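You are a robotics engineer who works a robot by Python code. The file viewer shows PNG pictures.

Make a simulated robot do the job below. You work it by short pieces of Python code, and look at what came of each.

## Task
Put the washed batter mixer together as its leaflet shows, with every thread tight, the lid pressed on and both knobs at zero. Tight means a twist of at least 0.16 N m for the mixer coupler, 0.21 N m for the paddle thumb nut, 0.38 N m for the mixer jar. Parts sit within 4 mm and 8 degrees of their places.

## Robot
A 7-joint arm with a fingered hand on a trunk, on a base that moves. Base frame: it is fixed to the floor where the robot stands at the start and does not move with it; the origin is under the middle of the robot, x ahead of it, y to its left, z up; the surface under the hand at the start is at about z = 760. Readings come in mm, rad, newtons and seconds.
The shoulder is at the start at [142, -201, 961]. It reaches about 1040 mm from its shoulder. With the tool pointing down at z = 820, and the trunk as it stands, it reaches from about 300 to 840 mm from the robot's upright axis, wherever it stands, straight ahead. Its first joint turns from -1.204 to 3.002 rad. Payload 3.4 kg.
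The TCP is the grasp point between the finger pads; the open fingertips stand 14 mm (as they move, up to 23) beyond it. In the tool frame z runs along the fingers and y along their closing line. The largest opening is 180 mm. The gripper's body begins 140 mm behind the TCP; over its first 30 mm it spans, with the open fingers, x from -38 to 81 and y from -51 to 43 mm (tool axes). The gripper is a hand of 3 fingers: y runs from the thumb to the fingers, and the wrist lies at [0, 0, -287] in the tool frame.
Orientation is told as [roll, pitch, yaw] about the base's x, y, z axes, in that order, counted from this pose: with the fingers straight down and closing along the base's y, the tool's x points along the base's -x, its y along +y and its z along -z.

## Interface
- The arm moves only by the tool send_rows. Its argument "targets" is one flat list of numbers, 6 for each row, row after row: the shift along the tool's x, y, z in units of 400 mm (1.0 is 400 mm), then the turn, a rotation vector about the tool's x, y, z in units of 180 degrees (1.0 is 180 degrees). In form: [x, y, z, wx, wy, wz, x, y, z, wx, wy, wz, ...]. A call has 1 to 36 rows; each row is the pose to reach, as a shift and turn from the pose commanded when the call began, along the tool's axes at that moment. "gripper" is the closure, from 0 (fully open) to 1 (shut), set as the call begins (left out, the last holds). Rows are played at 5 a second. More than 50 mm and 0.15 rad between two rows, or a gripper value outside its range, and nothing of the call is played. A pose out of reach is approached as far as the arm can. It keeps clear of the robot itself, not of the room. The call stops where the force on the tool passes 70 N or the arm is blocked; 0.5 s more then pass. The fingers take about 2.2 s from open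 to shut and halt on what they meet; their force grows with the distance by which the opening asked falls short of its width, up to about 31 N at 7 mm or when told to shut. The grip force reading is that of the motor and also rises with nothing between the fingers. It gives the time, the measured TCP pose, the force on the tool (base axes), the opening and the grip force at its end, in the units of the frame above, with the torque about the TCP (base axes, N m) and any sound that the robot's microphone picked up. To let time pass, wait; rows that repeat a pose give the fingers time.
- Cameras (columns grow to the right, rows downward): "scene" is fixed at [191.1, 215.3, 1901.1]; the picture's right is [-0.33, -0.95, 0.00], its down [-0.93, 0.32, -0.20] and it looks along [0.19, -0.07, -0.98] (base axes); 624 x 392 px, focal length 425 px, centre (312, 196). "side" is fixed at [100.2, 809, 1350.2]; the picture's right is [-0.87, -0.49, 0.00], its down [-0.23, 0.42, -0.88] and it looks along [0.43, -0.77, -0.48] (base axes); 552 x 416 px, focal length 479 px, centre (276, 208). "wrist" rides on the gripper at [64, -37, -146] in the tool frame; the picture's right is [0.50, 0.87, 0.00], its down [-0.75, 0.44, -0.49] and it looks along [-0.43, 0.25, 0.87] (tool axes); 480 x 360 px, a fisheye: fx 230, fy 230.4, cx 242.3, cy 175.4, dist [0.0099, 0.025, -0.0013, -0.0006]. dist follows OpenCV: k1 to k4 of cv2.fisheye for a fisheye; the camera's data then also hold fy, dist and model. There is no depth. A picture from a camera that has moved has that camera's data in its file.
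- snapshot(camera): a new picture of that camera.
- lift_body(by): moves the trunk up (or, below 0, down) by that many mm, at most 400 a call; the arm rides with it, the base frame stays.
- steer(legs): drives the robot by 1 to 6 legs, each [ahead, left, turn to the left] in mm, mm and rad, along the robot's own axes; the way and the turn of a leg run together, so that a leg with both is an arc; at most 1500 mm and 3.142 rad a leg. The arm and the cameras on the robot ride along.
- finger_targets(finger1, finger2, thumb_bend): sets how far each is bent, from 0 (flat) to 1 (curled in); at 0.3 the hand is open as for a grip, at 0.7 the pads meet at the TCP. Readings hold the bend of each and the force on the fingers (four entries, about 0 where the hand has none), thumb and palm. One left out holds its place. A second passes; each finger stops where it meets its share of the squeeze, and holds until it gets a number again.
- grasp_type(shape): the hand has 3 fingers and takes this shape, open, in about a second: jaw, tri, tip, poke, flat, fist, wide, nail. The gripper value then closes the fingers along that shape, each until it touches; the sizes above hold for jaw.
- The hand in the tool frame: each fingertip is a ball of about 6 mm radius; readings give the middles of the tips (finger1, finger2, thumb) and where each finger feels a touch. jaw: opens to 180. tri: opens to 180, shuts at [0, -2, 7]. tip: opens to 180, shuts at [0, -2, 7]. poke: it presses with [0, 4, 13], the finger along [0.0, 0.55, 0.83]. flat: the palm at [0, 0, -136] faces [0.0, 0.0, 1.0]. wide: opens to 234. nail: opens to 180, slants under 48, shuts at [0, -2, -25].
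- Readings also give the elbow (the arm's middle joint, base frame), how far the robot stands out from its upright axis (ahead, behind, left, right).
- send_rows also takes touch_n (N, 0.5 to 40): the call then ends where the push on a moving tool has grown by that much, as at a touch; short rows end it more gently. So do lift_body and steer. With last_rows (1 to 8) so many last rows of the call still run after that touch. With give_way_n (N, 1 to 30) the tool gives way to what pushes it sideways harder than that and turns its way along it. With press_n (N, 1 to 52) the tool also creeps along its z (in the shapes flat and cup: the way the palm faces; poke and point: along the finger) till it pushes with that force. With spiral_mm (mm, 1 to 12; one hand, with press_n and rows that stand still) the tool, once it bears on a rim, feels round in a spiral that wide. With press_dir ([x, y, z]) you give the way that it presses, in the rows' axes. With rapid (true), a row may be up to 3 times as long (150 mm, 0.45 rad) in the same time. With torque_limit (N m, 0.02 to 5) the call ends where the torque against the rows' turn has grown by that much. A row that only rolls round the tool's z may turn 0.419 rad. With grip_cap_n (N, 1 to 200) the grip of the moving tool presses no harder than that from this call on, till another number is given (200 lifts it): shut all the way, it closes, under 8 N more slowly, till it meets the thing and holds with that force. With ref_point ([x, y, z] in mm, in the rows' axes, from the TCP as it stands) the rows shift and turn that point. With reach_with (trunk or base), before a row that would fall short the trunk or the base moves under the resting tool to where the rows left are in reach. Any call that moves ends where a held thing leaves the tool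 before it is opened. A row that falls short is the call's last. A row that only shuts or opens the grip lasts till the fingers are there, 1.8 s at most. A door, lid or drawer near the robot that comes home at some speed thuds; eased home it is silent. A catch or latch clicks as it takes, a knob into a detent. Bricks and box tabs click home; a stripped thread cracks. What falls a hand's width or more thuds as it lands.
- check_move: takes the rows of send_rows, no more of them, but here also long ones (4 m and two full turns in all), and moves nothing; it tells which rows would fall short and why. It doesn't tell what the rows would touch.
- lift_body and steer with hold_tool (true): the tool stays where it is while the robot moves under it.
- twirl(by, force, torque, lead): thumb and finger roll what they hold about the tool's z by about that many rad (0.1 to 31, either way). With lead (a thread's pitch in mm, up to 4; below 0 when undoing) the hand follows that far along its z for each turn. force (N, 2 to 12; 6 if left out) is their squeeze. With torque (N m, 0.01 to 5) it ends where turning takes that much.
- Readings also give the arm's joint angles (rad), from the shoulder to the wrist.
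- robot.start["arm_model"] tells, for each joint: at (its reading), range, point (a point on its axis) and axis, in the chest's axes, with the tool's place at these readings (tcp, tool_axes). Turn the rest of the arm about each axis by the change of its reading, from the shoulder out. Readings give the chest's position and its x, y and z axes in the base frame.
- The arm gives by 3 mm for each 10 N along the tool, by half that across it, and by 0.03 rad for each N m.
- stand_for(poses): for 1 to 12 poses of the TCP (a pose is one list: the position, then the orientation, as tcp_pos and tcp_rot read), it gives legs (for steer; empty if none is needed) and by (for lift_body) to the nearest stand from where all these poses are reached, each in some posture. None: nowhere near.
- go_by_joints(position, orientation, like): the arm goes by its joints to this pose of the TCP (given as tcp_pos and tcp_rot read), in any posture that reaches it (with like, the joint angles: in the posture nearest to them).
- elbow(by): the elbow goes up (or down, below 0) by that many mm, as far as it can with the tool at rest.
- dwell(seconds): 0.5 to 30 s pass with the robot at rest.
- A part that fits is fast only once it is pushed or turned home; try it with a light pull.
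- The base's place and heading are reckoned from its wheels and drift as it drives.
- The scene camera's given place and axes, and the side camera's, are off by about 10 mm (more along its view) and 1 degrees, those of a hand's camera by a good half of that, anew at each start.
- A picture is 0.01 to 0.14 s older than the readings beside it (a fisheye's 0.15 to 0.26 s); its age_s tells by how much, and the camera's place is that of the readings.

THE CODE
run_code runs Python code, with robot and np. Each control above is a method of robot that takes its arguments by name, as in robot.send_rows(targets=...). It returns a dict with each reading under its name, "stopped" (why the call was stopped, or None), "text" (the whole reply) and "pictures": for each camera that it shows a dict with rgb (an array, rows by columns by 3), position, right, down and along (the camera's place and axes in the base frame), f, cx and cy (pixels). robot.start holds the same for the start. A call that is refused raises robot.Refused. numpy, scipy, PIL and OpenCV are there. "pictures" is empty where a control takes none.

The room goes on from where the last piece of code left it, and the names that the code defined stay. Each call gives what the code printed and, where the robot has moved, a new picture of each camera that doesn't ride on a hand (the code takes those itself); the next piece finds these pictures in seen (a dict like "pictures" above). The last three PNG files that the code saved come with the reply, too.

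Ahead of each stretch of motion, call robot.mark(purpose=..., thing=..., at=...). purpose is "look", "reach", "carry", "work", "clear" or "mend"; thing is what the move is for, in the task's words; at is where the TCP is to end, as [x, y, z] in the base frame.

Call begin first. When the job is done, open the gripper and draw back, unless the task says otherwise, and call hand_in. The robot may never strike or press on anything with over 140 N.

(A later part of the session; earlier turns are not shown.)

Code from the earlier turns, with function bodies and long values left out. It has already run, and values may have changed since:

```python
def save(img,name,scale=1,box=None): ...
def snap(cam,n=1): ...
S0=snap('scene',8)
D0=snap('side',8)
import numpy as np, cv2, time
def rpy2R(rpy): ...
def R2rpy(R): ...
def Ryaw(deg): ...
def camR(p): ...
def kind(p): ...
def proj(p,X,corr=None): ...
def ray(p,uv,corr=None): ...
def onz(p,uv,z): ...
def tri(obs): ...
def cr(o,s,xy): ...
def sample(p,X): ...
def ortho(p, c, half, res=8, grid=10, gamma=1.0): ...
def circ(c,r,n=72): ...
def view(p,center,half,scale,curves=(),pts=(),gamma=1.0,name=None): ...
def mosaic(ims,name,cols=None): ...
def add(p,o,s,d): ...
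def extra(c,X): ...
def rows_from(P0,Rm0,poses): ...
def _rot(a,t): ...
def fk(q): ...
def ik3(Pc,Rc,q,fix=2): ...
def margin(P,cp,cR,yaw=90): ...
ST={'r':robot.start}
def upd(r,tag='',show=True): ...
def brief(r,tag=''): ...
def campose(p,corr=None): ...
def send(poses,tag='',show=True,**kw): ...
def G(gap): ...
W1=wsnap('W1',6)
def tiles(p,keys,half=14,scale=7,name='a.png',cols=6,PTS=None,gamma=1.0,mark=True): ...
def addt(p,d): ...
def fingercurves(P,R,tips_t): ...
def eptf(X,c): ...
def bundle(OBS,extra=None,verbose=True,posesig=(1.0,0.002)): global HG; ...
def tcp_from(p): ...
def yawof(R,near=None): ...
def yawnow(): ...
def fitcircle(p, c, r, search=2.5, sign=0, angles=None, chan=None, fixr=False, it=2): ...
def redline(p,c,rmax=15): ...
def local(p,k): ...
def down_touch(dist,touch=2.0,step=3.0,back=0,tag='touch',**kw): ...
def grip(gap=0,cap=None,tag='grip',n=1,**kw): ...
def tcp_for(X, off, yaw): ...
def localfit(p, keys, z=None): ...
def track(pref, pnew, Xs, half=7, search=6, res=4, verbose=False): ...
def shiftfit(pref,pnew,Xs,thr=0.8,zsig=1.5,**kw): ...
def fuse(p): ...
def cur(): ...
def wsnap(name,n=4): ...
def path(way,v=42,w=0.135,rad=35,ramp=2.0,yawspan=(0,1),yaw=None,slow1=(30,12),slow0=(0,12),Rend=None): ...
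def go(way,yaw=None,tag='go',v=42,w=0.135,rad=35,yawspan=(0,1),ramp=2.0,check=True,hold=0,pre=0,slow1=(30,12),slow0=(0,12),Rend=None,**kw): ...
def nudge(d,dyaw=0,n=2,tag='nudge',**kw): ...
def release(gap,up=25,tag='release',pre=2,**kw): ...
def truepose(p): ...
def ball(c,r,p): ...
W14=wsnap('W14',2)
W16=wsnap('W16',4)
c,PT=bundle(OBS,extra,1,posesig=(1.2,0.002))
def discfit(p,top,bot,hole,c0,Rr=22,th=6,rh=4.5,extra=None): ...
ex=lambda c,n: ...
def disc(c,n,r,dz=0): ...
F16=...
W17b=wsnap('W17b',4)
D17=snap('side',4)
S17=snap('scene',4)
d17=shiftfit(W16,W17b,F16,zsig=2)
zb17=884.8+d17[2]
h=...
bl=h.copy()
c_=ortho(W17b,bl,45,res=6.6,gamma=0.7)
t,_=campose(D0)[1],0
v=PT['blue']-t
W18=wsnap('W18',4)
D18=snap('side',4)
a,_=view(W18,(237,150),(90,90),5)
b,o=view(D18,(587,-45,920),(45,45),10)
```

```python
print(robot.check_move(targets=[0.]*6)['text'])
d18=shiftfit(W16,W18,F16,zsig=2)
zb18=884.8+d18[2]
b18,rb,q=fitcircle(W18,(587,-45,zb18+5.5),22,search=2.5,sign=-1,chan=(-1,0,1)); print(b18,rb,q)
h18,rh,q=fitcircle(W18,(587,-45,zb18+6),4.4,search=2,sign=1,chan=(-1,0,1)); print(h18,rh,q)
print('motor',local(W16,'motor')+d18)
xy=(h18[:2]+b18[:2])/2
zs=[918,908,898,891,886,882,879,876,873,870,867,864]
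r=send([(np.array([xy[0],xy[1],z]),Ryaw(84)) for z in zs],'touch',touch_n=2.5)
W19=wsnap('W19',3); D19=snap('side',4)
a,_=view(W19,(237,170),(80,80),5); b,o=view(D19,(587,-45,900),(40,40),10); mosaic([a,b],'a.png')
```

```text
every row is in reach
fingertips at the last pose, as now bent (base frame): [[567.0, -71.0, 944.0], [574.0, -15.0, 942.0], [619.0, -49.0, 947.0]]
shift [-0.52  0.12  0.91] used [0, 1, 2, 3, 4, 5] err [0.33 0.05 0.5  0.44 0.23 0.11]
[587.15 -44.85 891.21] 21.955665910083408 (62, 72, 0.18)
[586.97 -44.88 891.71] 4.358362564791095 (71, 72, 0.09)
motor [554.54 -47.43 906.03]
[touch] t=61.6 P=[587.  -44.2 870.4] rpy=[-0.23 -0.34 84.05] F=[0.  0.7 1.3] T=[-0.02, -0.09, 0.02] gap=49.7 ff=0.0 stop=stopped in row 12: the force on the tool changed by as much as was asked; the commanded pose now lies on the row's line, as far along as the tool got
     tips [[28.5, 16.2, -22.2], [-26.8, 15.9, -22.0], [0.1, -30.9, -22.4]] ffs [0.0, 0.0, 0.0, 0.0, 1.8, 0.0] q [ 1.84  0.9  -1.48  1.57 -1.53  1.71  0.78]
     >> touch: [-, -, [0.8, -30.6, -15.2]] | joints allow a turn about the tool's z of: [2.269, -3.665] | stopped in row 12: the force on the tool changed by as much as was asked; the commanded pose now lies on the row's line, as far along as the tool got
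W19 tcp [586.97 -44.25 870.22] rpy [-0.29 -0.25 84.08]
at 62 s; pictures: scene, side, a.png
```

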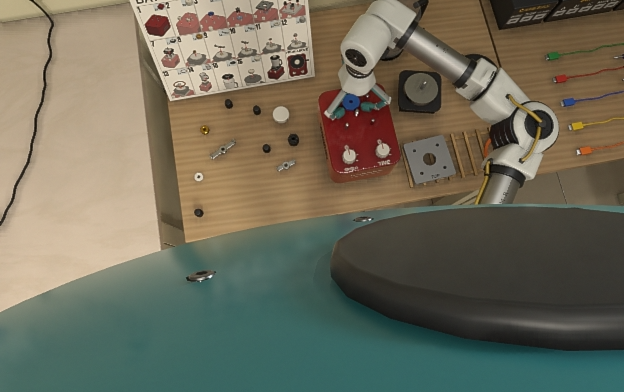

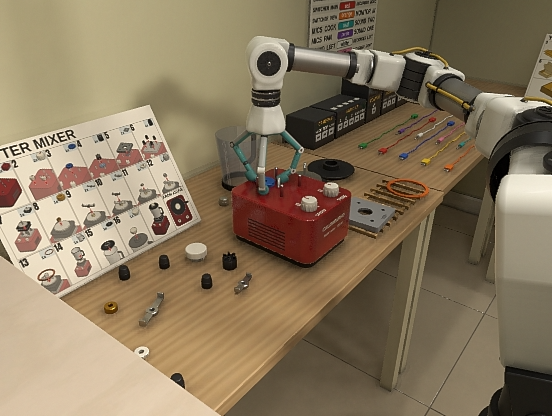

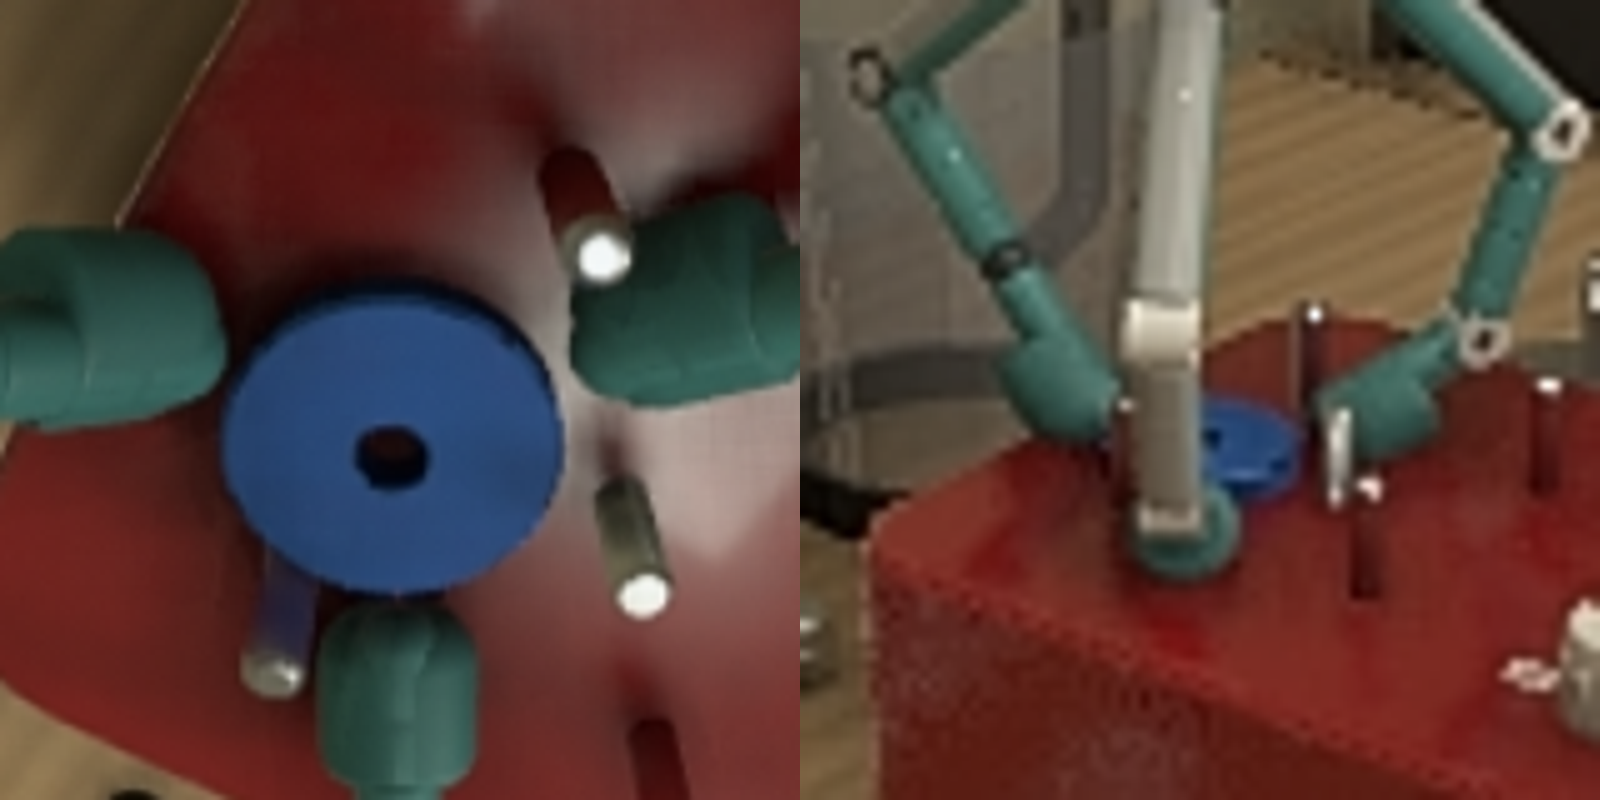

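```python
r=grip(0,cap=5,press_n=3)
W20=wsnap('W20',3); D20=snap('side',4)
a,_=view(W20,(237,170),(80,80),5); b,o=view(D20,(587,-45,900),(40,40),10); mosaic([a,b],'a.png')
```

```text
[grip] t=63.0 P=[587.1 -44.2 869.9] rpy=[-0.4  -0.4  83.77] F=[ 0.  -0.8  4.6] T=[0.05, -0.06, -0.04] gap=39.2 ff=4.7 stop=None
     tips [[22.8, 12.4, -24.8], [-21.7, 12.8, -26.1], [0.0, -24.2, -25.9]] ffs [3.7, 3.8, 0.1, 0.0, 5.3, 0.1] q [ 1.84  0.9  -1.48  1.57 -1.53  1.71  0.78]
     >> touch: [[18.9, 11.4, -23.5], [-18.8, 10.9, -23.2], [0.9, -21.9, -22.2]] | joints allow a turn about the tool's z of: [2.269, -3.665]
W20 tcp [586.89 -44.1  869.62] rpy [-0.33 -0.42 83.93]
at 63 s; pictures: scene, side, a.png
```

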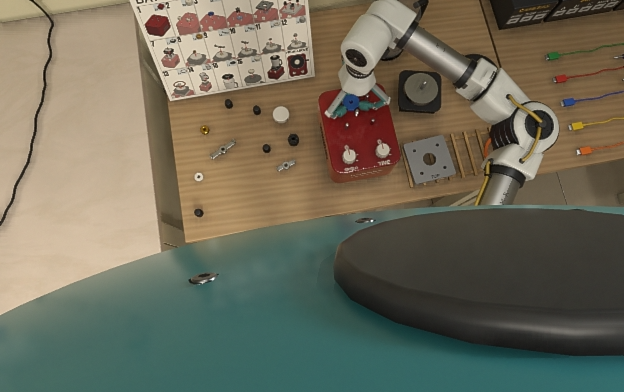

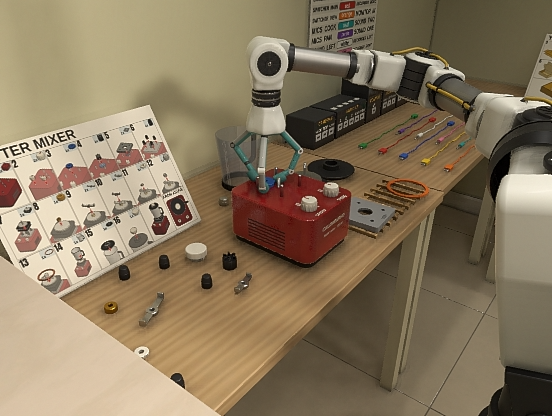

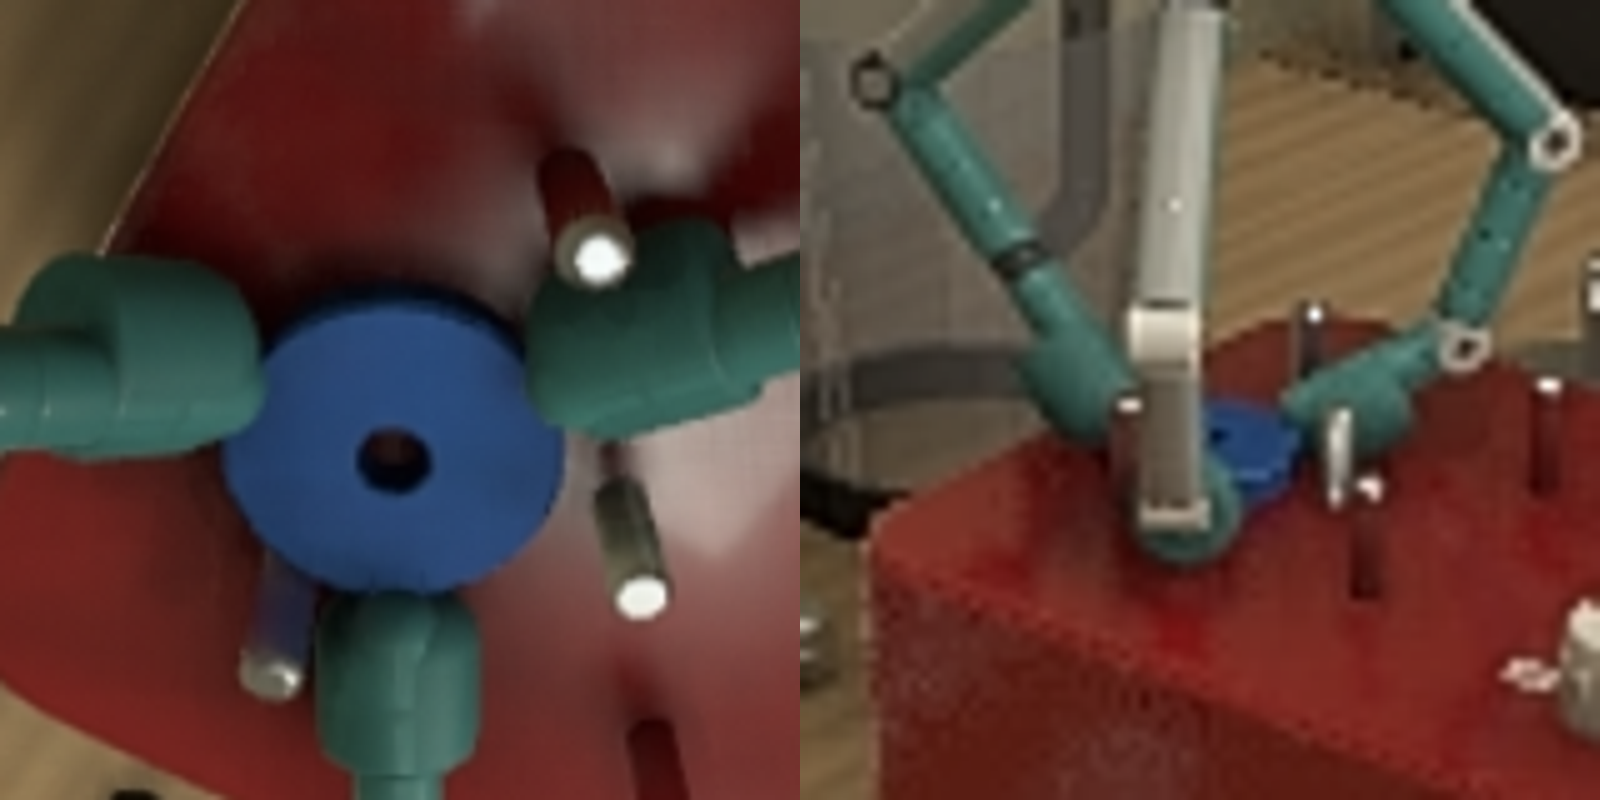

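```python
r=grip(47.3,n=1)
r=down_touch(7,touch=2.5,step=1.5)
W21=wsnap('W21',2)
a,_=view(W21,(237,170),(80,80),5)
ok=r['stopped'] is not None and r['tcp_pos'][2]<868.6
if ok:
    r=grip(0,cap=5,press_n=3)
W22=wsnap('W22',3); D22=snap('side',4)
b,_=view(W22,(237,170),(80,80),5); c_,o=view(D22,(587,-45,900),(40,40),10); mosaic([a,b,c_],'a.png')
```

```text
[grip] t=65.2 P=[586.6 -43.3 869.3] rpy=[-0.23 -0.29 83.94] F=[ 0.2 -0.1  0.8] T=[0.03, -0.03, 0.01] gap=47.2 ff=0.0 stop=None
     tips [[26.6, 15.3, -25.0], [-26.7, 16.0, -24.8], [0.4, -28.5, -25.4]] ffs [0.0, 0.0, 0.1, 0.0, 0.0, 0.0] q [ 1.84  0.9  -1.48  1.57 -1.53  1.71  0.78]
     >> mean force: [-0.25, -0.54, 0.76] | joints allow a turn about the tool's z of: [2.269, -3.665]
[touch] t=66.5 P=[587.6 -45.  867.4] rpy=[-0.29 -0.29 83.94] F=[0.5 0.3 1.6] T=[-0.03, -0.03, 0.02] gap=47.0 ff=0.2 stop=stopped in row 4: the force on the tool changed by as much as was asked; the commanded pose now lies on the row's line, as far along as the tool got
     tips [[26.6, 15.3, -25.0], [-25.3, 14.7, -23.9], [0.9, -29.7, -24.7]] ffs [0.0, 0.0, 0.0, 0.0, 1.4, 0.0] q [ 1.84  0.9  -1.48  1.57 -1.53  1.71  0.78]
     >> touch: [-, -, [1.1, -30.4, -17.2]] | joints allow a turn about the tool's z of: [2.269, -3.665] | stopped in row 4: the force on the tool changed by as much as was asked; the commanded pose now lies on the row's line, as far along as the tool got
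W21 tcp [587.12 -44.78 867.3 ] rpy [-0.24 -0.38 84.  ]
[grip] t=68.0 P=[585.9 -44.3 866.8] rpy=[-0.29 -0.29 83.88] F=[-0.6 -1.4  3.6] T=[0.03, -0.04, -0.02] gap=40.4 ff=5.2 stop=None
     tips [[22.8, 12.9, -25.1], [-22.9, 13.7, -25.5], [-0.1, -24.7, -26.1]] ffs [4.4, 4.2, 0.0, 0.1, 6.5, 0.0] q [ 1.84  0.9  -1.48  1.57 -1.53  1.71  0.78]
     >> touch: [[19.3, 11.1, -24.9], [-19.7, 12.2, -25.2], [0.3, -22.2, -23.4]] | joints allow a turn about the tool's z of: [2.094, -3.665]
W22 tcp [586.01 -44.31 866.86] rpy [-0.2  -0.46 83.95]
at 68 s; pictures: scene, side
```

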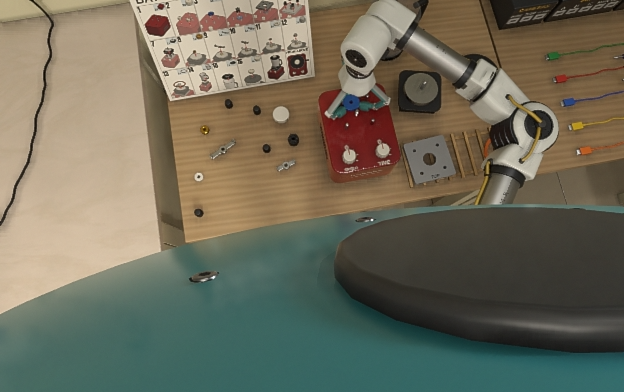

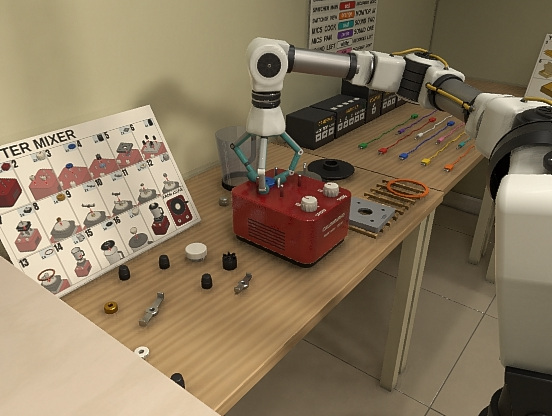

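```python
P,R=cur()
h22,rh,q=fitcircle(W22,(586.5,-44.5,891.3),4.4,search=2,sign=1,chan=(-1,0,1)); offD=(h22-P)@R; print(h22,rh,q,offD); offD[2]+=6
d22=shiftfit(W18,W22,[local(W16,k)+d18 for k in ('sFR','motor','sFL','sNL','sNR','zS')],zsig=1.0,thr=0.7)
mot=local(W16,'motor')+d18+d22; print(mot)
tgt=tcp_for((mot[0],mot[1],910),offD,81)
robot.mark(purpose='carry',thing='blue disc',at=[float(tgt[0]),float(tgt[1]),877])
r=go([(P[0],P[1],901),(tgt[0],tgt[1],901),tgt],yaw=81,v=14,rad=(8,6),slow0=(16,8),slow1=(0,12),ramp=1.5,tag='over motor')
W23=wsnap('W23',4); D23=snap('side',4)
P,R=cur()
h23,rh,q=fitcircle(W23,P+R@(offD-[0,0,6]),4.4,search=2,sign=0,chan=(-1,0,1)); print(h23,rh,q,(h23-P)@R)
b23,rb,q=fitcircle(W23,h23-[0,0,0.5],22,search=2,sign=-1,chan=(-1,0,1),angles=range(0,200,4)); print(b23,rb,q)
d23=shiftfit(W22,W23,[local(W16,k)+d18+d22 for k in ('sFR','sFL','sNL','sNR','zS')],zsig=1.0,thr=0.7)
print('need',mot+d23-(h23-[0,0,6]))
b,_=view(W23,(237,170),(90,90),5,pts=[mot+d23]+[local(W16,k)+d18+d22+d23 for k in ('sFR','sFL','sNL','sNR','zS')]); c_,o=view(D23,(555,-47,910),(40,40),10); mosaic([b,c_],'a.png')
```

```text
[584.34 -44.   891.3 ] 4.5719937099192896 (72, 72, 0.08) [ -0.33   1.61 -24.45]
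shift [-1.46 -0.19 -0.04] used [0, 1, 2, 3, 4, 5] err [0.17 0.66 0.08 0.41 0.15 0.31]
[553.08 -47.63 906.  ]
[over motor] t=70.1 P=[555.  -47.8 890.7] rpy=[ 0.46  0.17 81.19] F=[-0.3 -0.1  0.4] T=[0.04, -0.01, 0.0] gap=40.1 ff=5.0 stop=None
     tips [[22.6, 12.7, -26.4], [-23.3, 13.3, -24.7], [0.4, -25.7, -25.6]] ffs [3.7, 4.4, 0.1, 0.0, 4.4, 0.0] q [ 1.86  0.95 -1.45  1.66 -1.5   1.77  0.88]
     >> touch: [[17.8, 11.2, -24.5], [-19.3, 11.4, -24.8], [0.2, -21.1, -25.9]] | joints allow a turn about the tool's z of: [2.094, -3.84]
W23 tcp [555.16 -47.9  890.43] rpy [ 0.44 -0.01 81.27]
[554.16 -47.19 914.89] 4.626060027963442 (67, 72, 0.1) [ -0.55   1.28 -24.45]
[554.04 -47.38 914.39] 21.987135048051062 (46, 50, 0.1)
shift [ 0.05  0.38 -2.01] used [0, 1, 4] err [0.15 0.12 0.28]
need [-1.03 -0.05 -4.9 ]
at 70 s; pictures: scene, side, a.png
```

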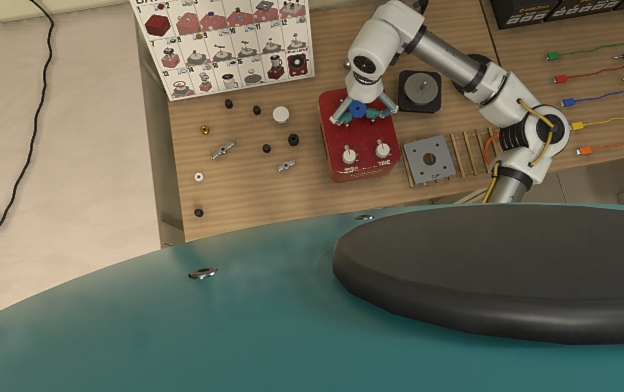

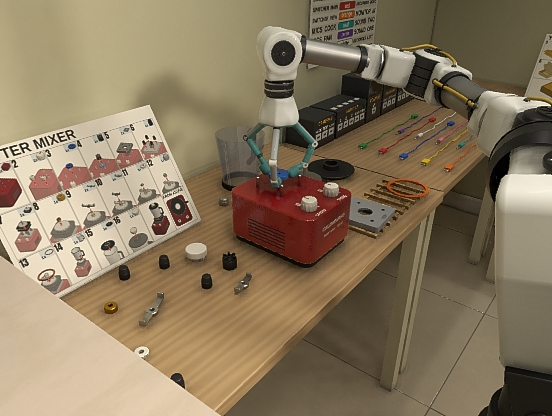

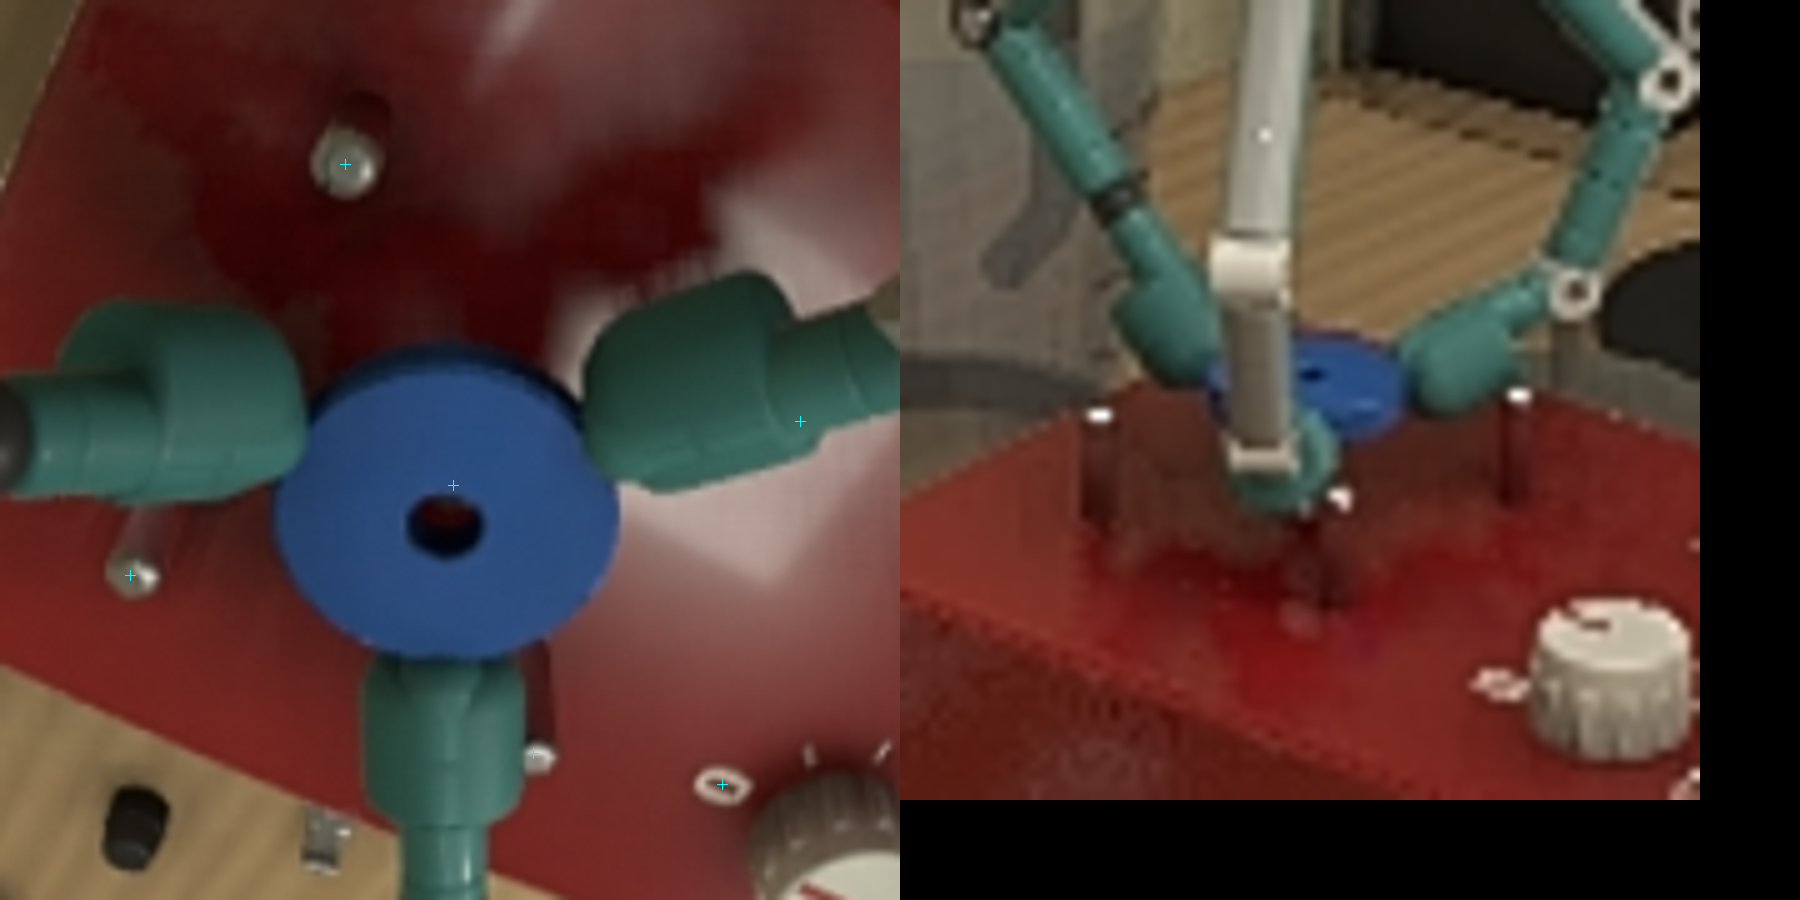

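```python
robot.mark(purpose='carry',thing='blue disc',at=[554,-48,865])
P,R=cur()
ps=[(P+[-1.15,0,-z],R) for z in (1.5,4,7,10,14,18,21,24,26.5,28.5)]
r=send(ps,'slide on',touch_n=2.0)
W24=wsnap('W24',3); D24=snap('side',4)
b,_=view(W24,(237,170),(90,90),5); c_,o=view(D24,(555,-47,900),(40,40),10); mosaic([b,c_],'a.png')
```

```text
[slide on] t=72.6 P=[554.9 -48.4 867.3] rpy=[ 0.11  0.06 81.19] F=[-0.2 -0.1  1.1] T=[0.0, -0.04, 0.02] gap=40.4 ff=4.7 stop=stopped in row 10: the force on the tool changed by as much as was asked; the commanded pose now lies on the row's line, as far along as the tool got
     tips [[22.6, 12.7, -26.4], [-23.3, 13.3, -24.7], [0.8, -24.9, -24.9]] ffs [4.3, 4.5, 0.1, 0.0, 5.1, 0.0] q [ 1.83  0.96 -1.46  1.68 -1.53  1.73  0.88]
     >> touch: [[20.1, 10.3, -26.1], [-19.2, 10.9, -24.3], [0.4, -22.1, -23.6]] | joints allow a turn about the tool's z of: [2.094, -3.84] | stopped in row 10: the force on the tool changed by as much as was asked; the commanded pose now lies on the row's line, as far along as the tool got
W24 tcp [554.59 -48.2  866.92] rpy [ 0.07  0.09 81.06]
at 73 s; pictures: scene, side, a.png
```

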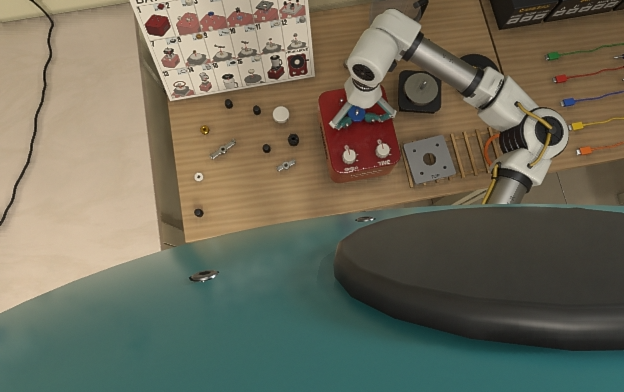

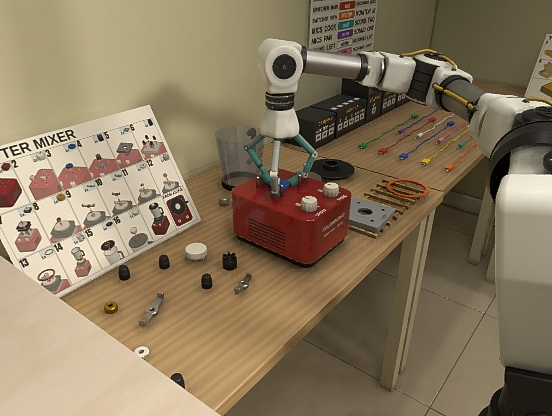

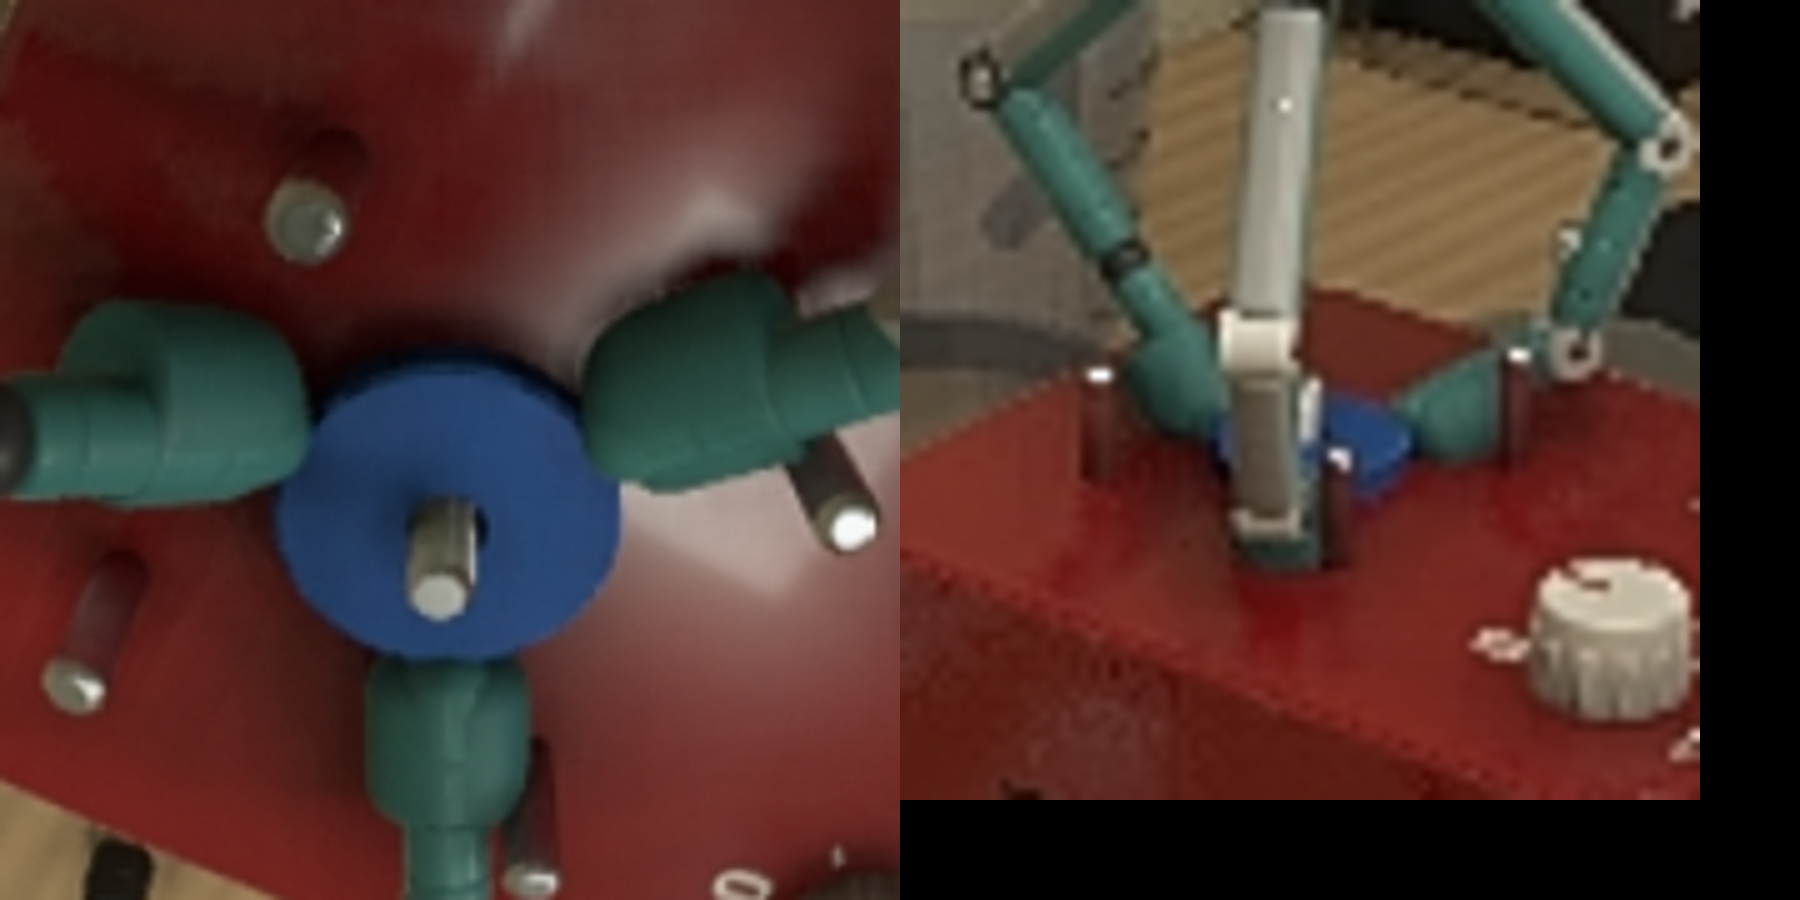

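```python
robot.mark(purpose='clear',thing='blue disc',at=[556,-40,940])
P,R=cur()
r=go([(P[0],P[1],915),(P[0]+4,P[1]+25,942)],pre=2,v=30,rad=12,slow0=(25,12),slow1=(0,12),gripper=G(47.5),tag='clear',grip_cap_n=200)
r=upd(robot.grasp_type(shape='jaw'),'jaw')
W25=wsnap('W25',4)
cp0=tri([(S0,cr((170,80),6,(741,352))),(W1,cr((0,0),3,(688,459))),(D0,cr((200,110),6,(178,880)))]); print(cp0)
a=ortho(W1,cp0,25,res=10,gamma=0.5); b=ortho(S0,cp0,25,res=10,gamma=0.5); c_,_=view(D0,cp0,(14,14),18,gamma=0.5,pts=[cp0,cp0*[1,1,0]+[0,0,760.3]]); mosaic([a,b,c_],'a.png')
view(W25,(240,180),(240,180),3,name='b.png');
```

```text
[clear] t=75.5 P=[559.1 -23.4 942.5] rpy=[ 0.11  0.17 81.19] F=[-0.5 -1.1 -0.1] T=[-0.02, -0.03, -0.02] gap=47.4 ff=0.1 stop=None
     tips [[25.1, 15.0, -25.1], [-26.9, 14.8, -24.7], [0.0, -30.4, -25.6]] ffs [0.0, 0.0, 0.0, 0.0, 0.0, 0.0] q [ 1.93  0.87 -1.4   1.61 -1.46  1.85  0.92]
     >> joints allow a turn about the tool's z of: [2.094, -3.84]
[jaw] t=76.4 P=[559.1 -23.5 942.6] rpy=[ 0.11  0.17 81.19] F=[ 0.3 -0.8 -0.1] T=[0.0, 0.01, 0.0] gap=178.0 ff=0.1 stop=None
     tips [[83.2, 47.4, 6.7], [-83.1, 48.1, 7.3], [-0.2, -94.1, 8.1]] ffs [0.0, 0.0, 0.0, 0.0, 0.1, 0.1] q [ 1.93  0.87 -1.4   1.61 -1.46  1.85  0.92]
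W25 tcp [558.87 -22.8  941.96] rpy [ 0.09  0.18 81.1 ]
[580.15 113.22 781.08]
b.png origin (0, 0) scale 3
at 76 s; pictures: scene, side, a.png, b.png
```

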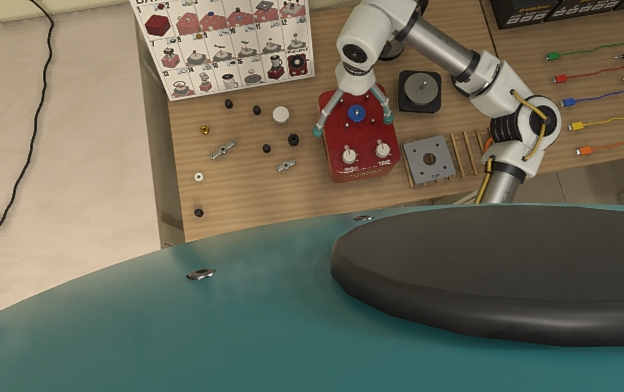

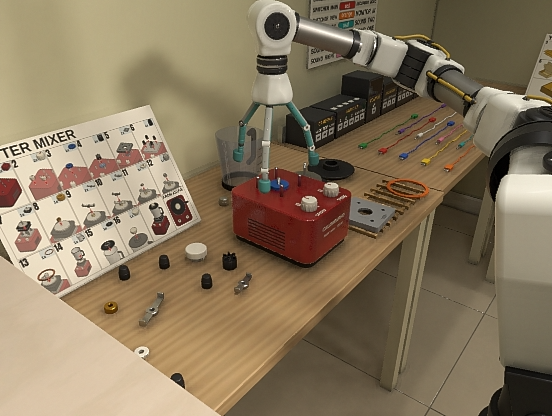

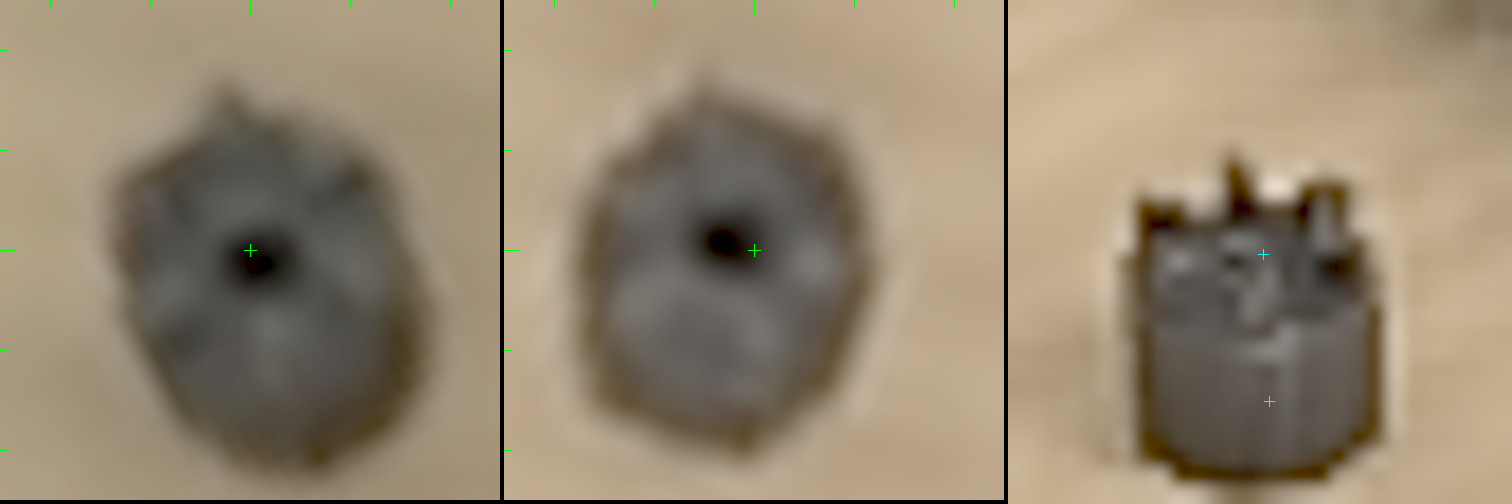

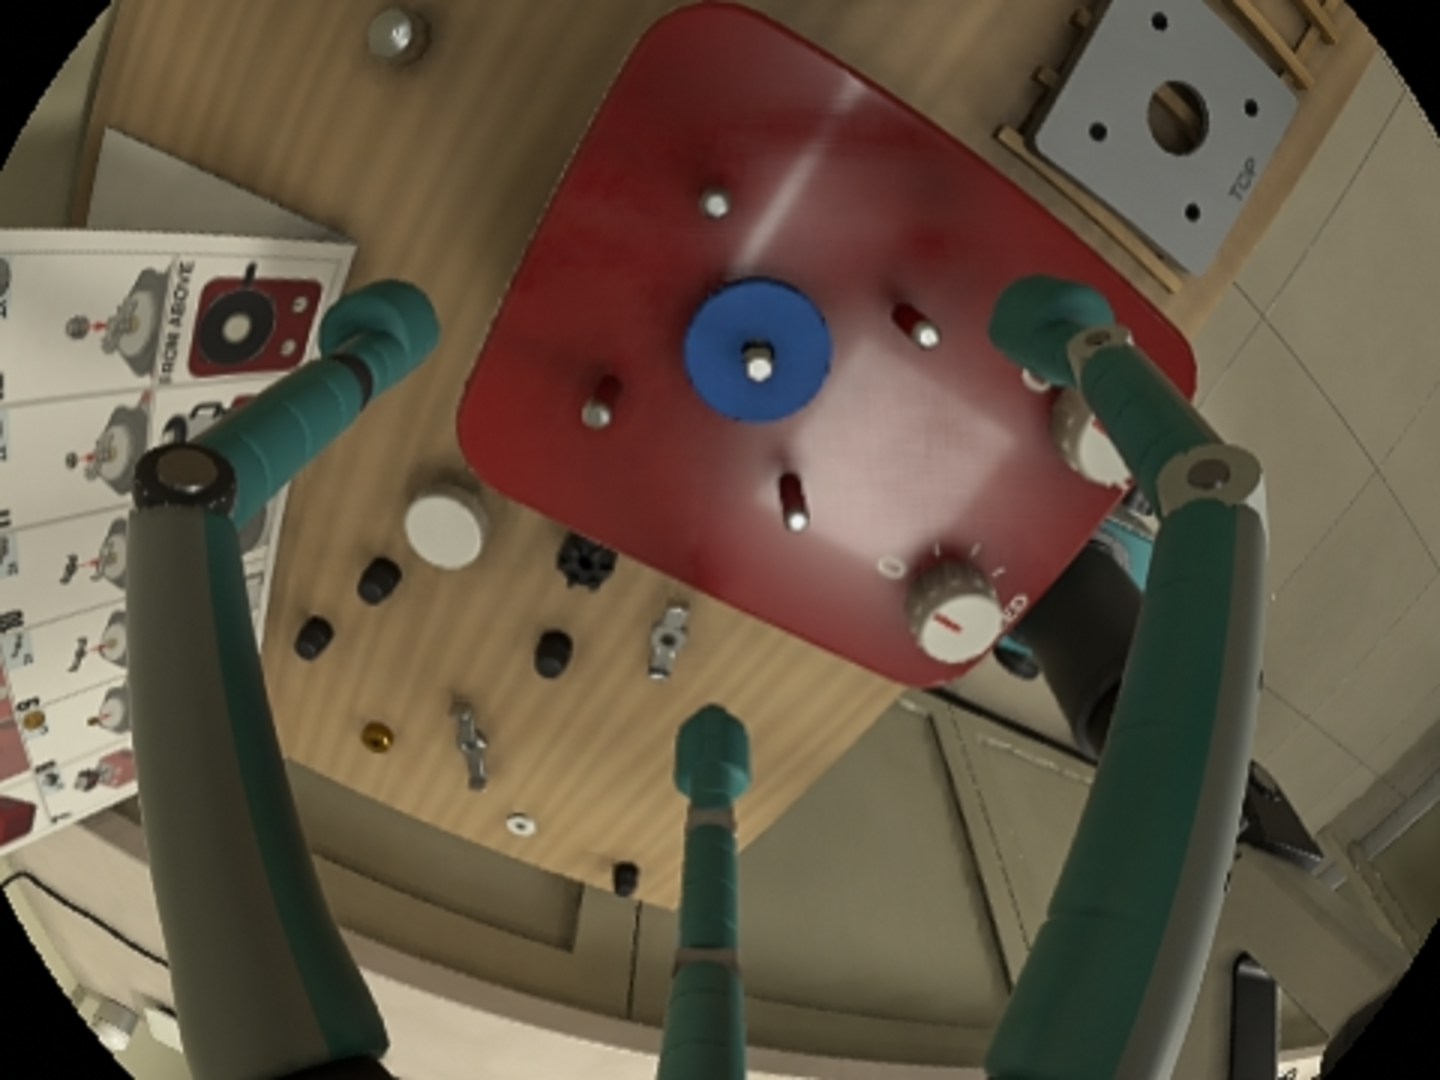

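```python
robot.mark(purpose='reach',thing='mixer coupler',at=[580,114,779])
r=go([(580,114,935),(580,114,779.5)],yaw=185,rad=55,yawspan=(0,0.68),gripper=G(50),tag='to coupler')
W26=wsnap('W26',4)
a=ortho(W26,(580,114,780),25,res=14,gamma=0.5); b,_=view(W26,(237,170),(88,88),4,pts=[W26['tcp']],gamma=0.7); mosaic([a,b],'a.png')
```

```text
[to coupler] t=81.1 P=[579.1 112.9 779. ] rpy=[   0.17   -0.29 -175.04] F=[-0.8  0.5 -0.3] T=[0.01, -0.02, 0.0] gap=50.3 ff=0.0 stop=None
     tips [[28.0, 15.2, 6.8], [-26.7, 14.0, 7.1], [-0.1, -30.9, 6.7]] ffs [0.0, 0.0, 0.0, 0.1, 0.0, 0.0] q [ 1.72  0.59 -1.53  1.56 -1.62  1.58 -0.69]
     >> joints allow a turn about the tool's z of: [3.665, -2.269]
W26 tcp [579.02 113.53 779.23] rpy [   0.21   -0.31 -175.03]
at 81 s; pictures: scene, side, a.png
```

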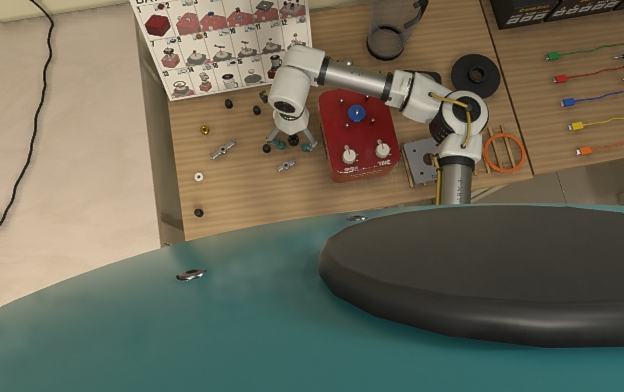

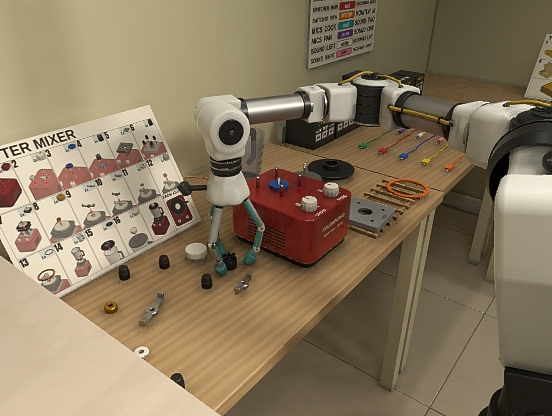

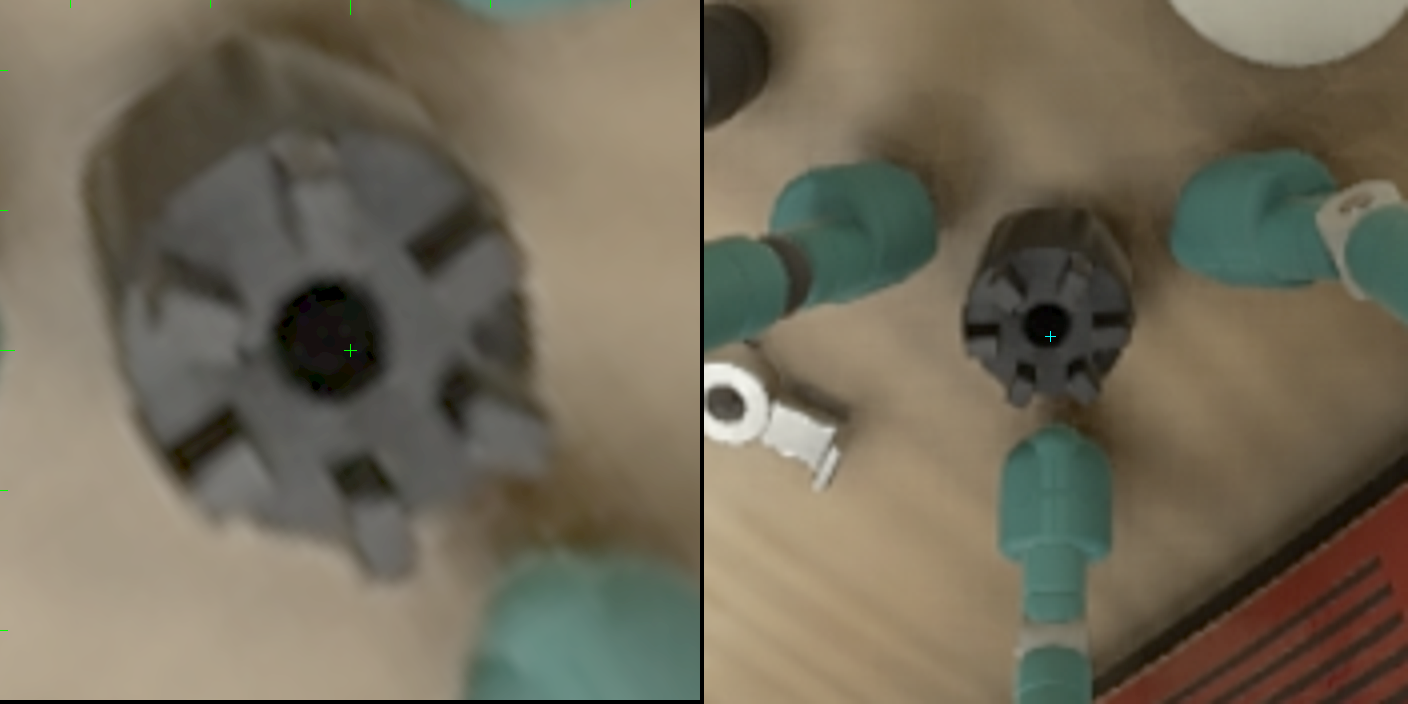

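```python
P,R=cur()
r=send([(P+[1.4,1.2,0],R)]*6,'grip',gripper=1.0,grip_cap_n=16)
W27=wsnap('W27',4); P,R=cur()
h27,rh,q=fitcircle(W27,(580.6,115.5,779.7),4.1,search=3,sign=1); offC=(h27-P)@R; print(h27,rh,q,offC)
a=ortho(W27,h27,25,res=14,gamma=0.5); b,_=view(W27,(237,170),(88,88),4,pts=[W27['tcp']],gamma=0.7); mosaic([a,b],'a.png')
```

```text
[grip] t=82.7 P=[581.2 116.  778.7] rpy=[   0.06   -0.17 -175.04] F=[0.3 0.2 0.6] T=[0.01, -0.01, -0.01] gap=28.1 ff=13.9 stop=None
     tips [[17.6, 10.4, 6.8], [-16.3, 9.8, 6.7], [0.0, -17.9, 6.7]] ffs [12.0, 12.1, 0.0, 0.0, 12.5, 0.1] q [ 1.72  0.59 -1.53  1.55 -1.62  1.58 -0.69]
     >> mean force: [-0.02, -0.03, 0.31] | touch: [[15.2, 9.1, 6.4], [-12.7, 9.2, 7.0], [0.0, -15.1, 6.4]] | joints allow a turn about the tool's z of: [3.665, -2.269]
W27 tcp [580.77 116.3  778.63] rpy [   0.21   -0.22 -175.  ]
[581.68 113.95 779.7 ] 4.629742792507217 (72, 72, 0.12) [ 0.7   2.42 -1.06]
at 83 s; pictures: scene, side, a.png
```

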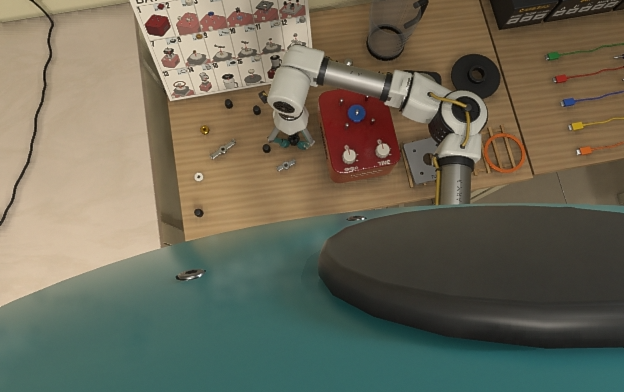

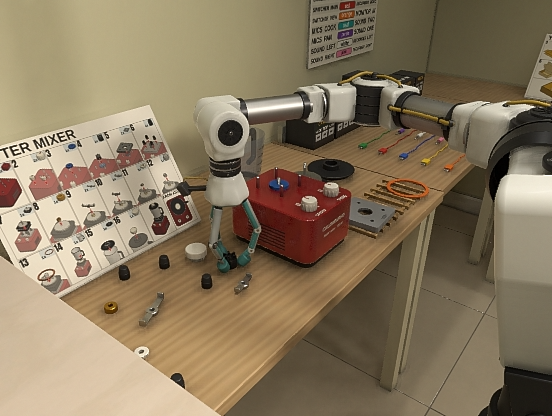

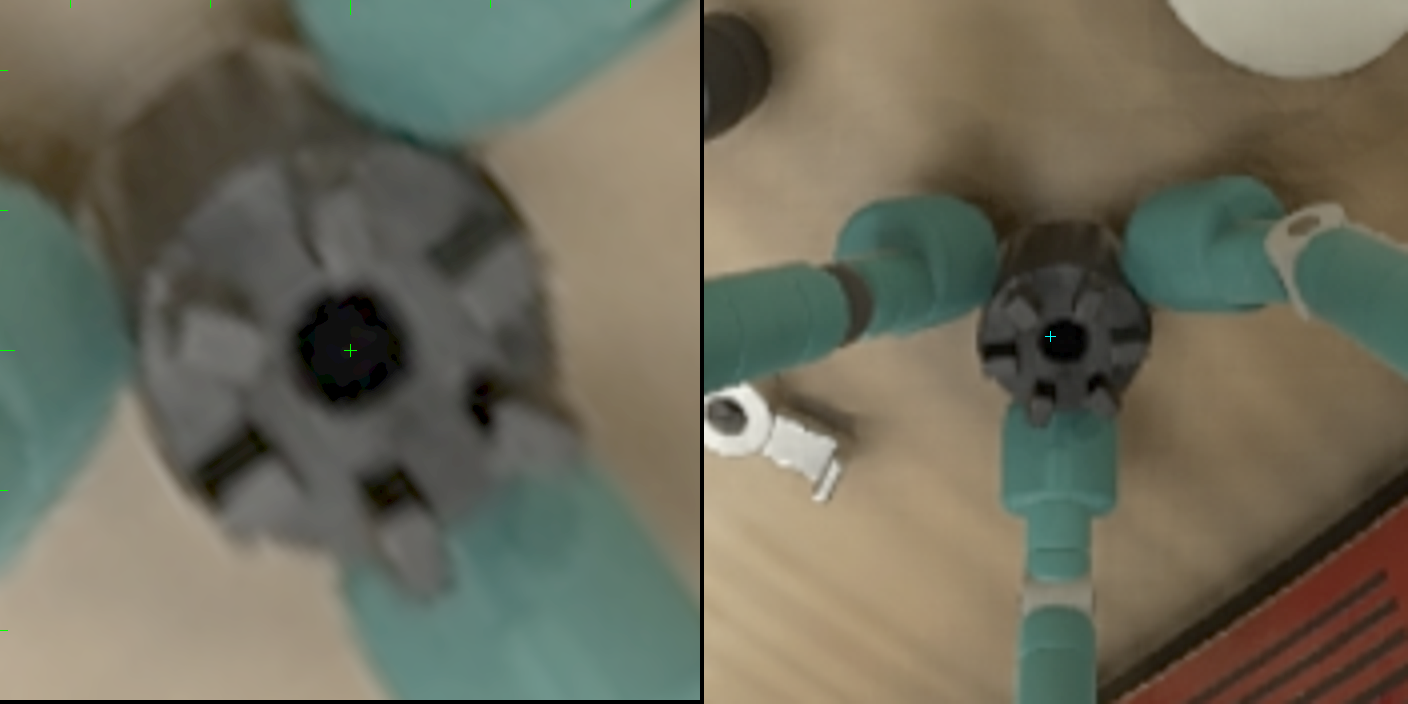

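```python
offC=np.array([0.7,2.4,18.4])
tgt=tcp_for((553.8,-47.3,913),offC,288)
robot.mark(purpose='carry',thing='mixer coupler',at=[float(tgt[0]),float(tgt[1]),912])
P,R=cur()
r=go([(P[0],P[1],950),(tgt[0],tgt[1],950),tgt],yaw=288,rad=(45,15),slow0=(8,12),slow1=(12,12),yawspan=(0.25,0.95),tag='over motor')
W28=wsnap('W28',4)
tiles(W28,['sFR','sFL','sNL','sNR','zS','zT','hNL','hFR','hC','nut','jshaft','lid'],half=14,scale=8,mark=False,name='a.png')
view(W28,(240,180),(180,150),4,pts=[PT[k] for k in PT],name='b.png');
```

```text
[over motor] t=87.4 P=[550.5 -50.3 931.6] rpy=[ -0.17   0.29 -72.25] F=[-0.4 -0.2 -0.5] T=[-0.01, 0.0, 0.01] gap=27.9 ff=14.0 stop=None
     tips [[18.2, 11.1, 6.2], [-16.3, 9.8, 6.7], [0.0, -17.9, 6.7]] ffs [13.4, 13.5, 0.0, 0.0, 12.2, 0.0] q [ 1.94  0.95 -1.43  1.65 -1.46  1.83 -2.73]
     >> touch: [[14.8, 8.9, 6.2], [-12.8, 8.7, 7.5], [0.0, -15.4, 6.8]] | joints allow a turn about the tool's z of: [5.76, -0.175]
W28 tcp [550.91 -50.64 931.79] rpy [ -0.1    0.2  -72.23]
b.png origin (60, 30) scale 4
at 87 s; pictures: scene, side, a.png, b.png
```

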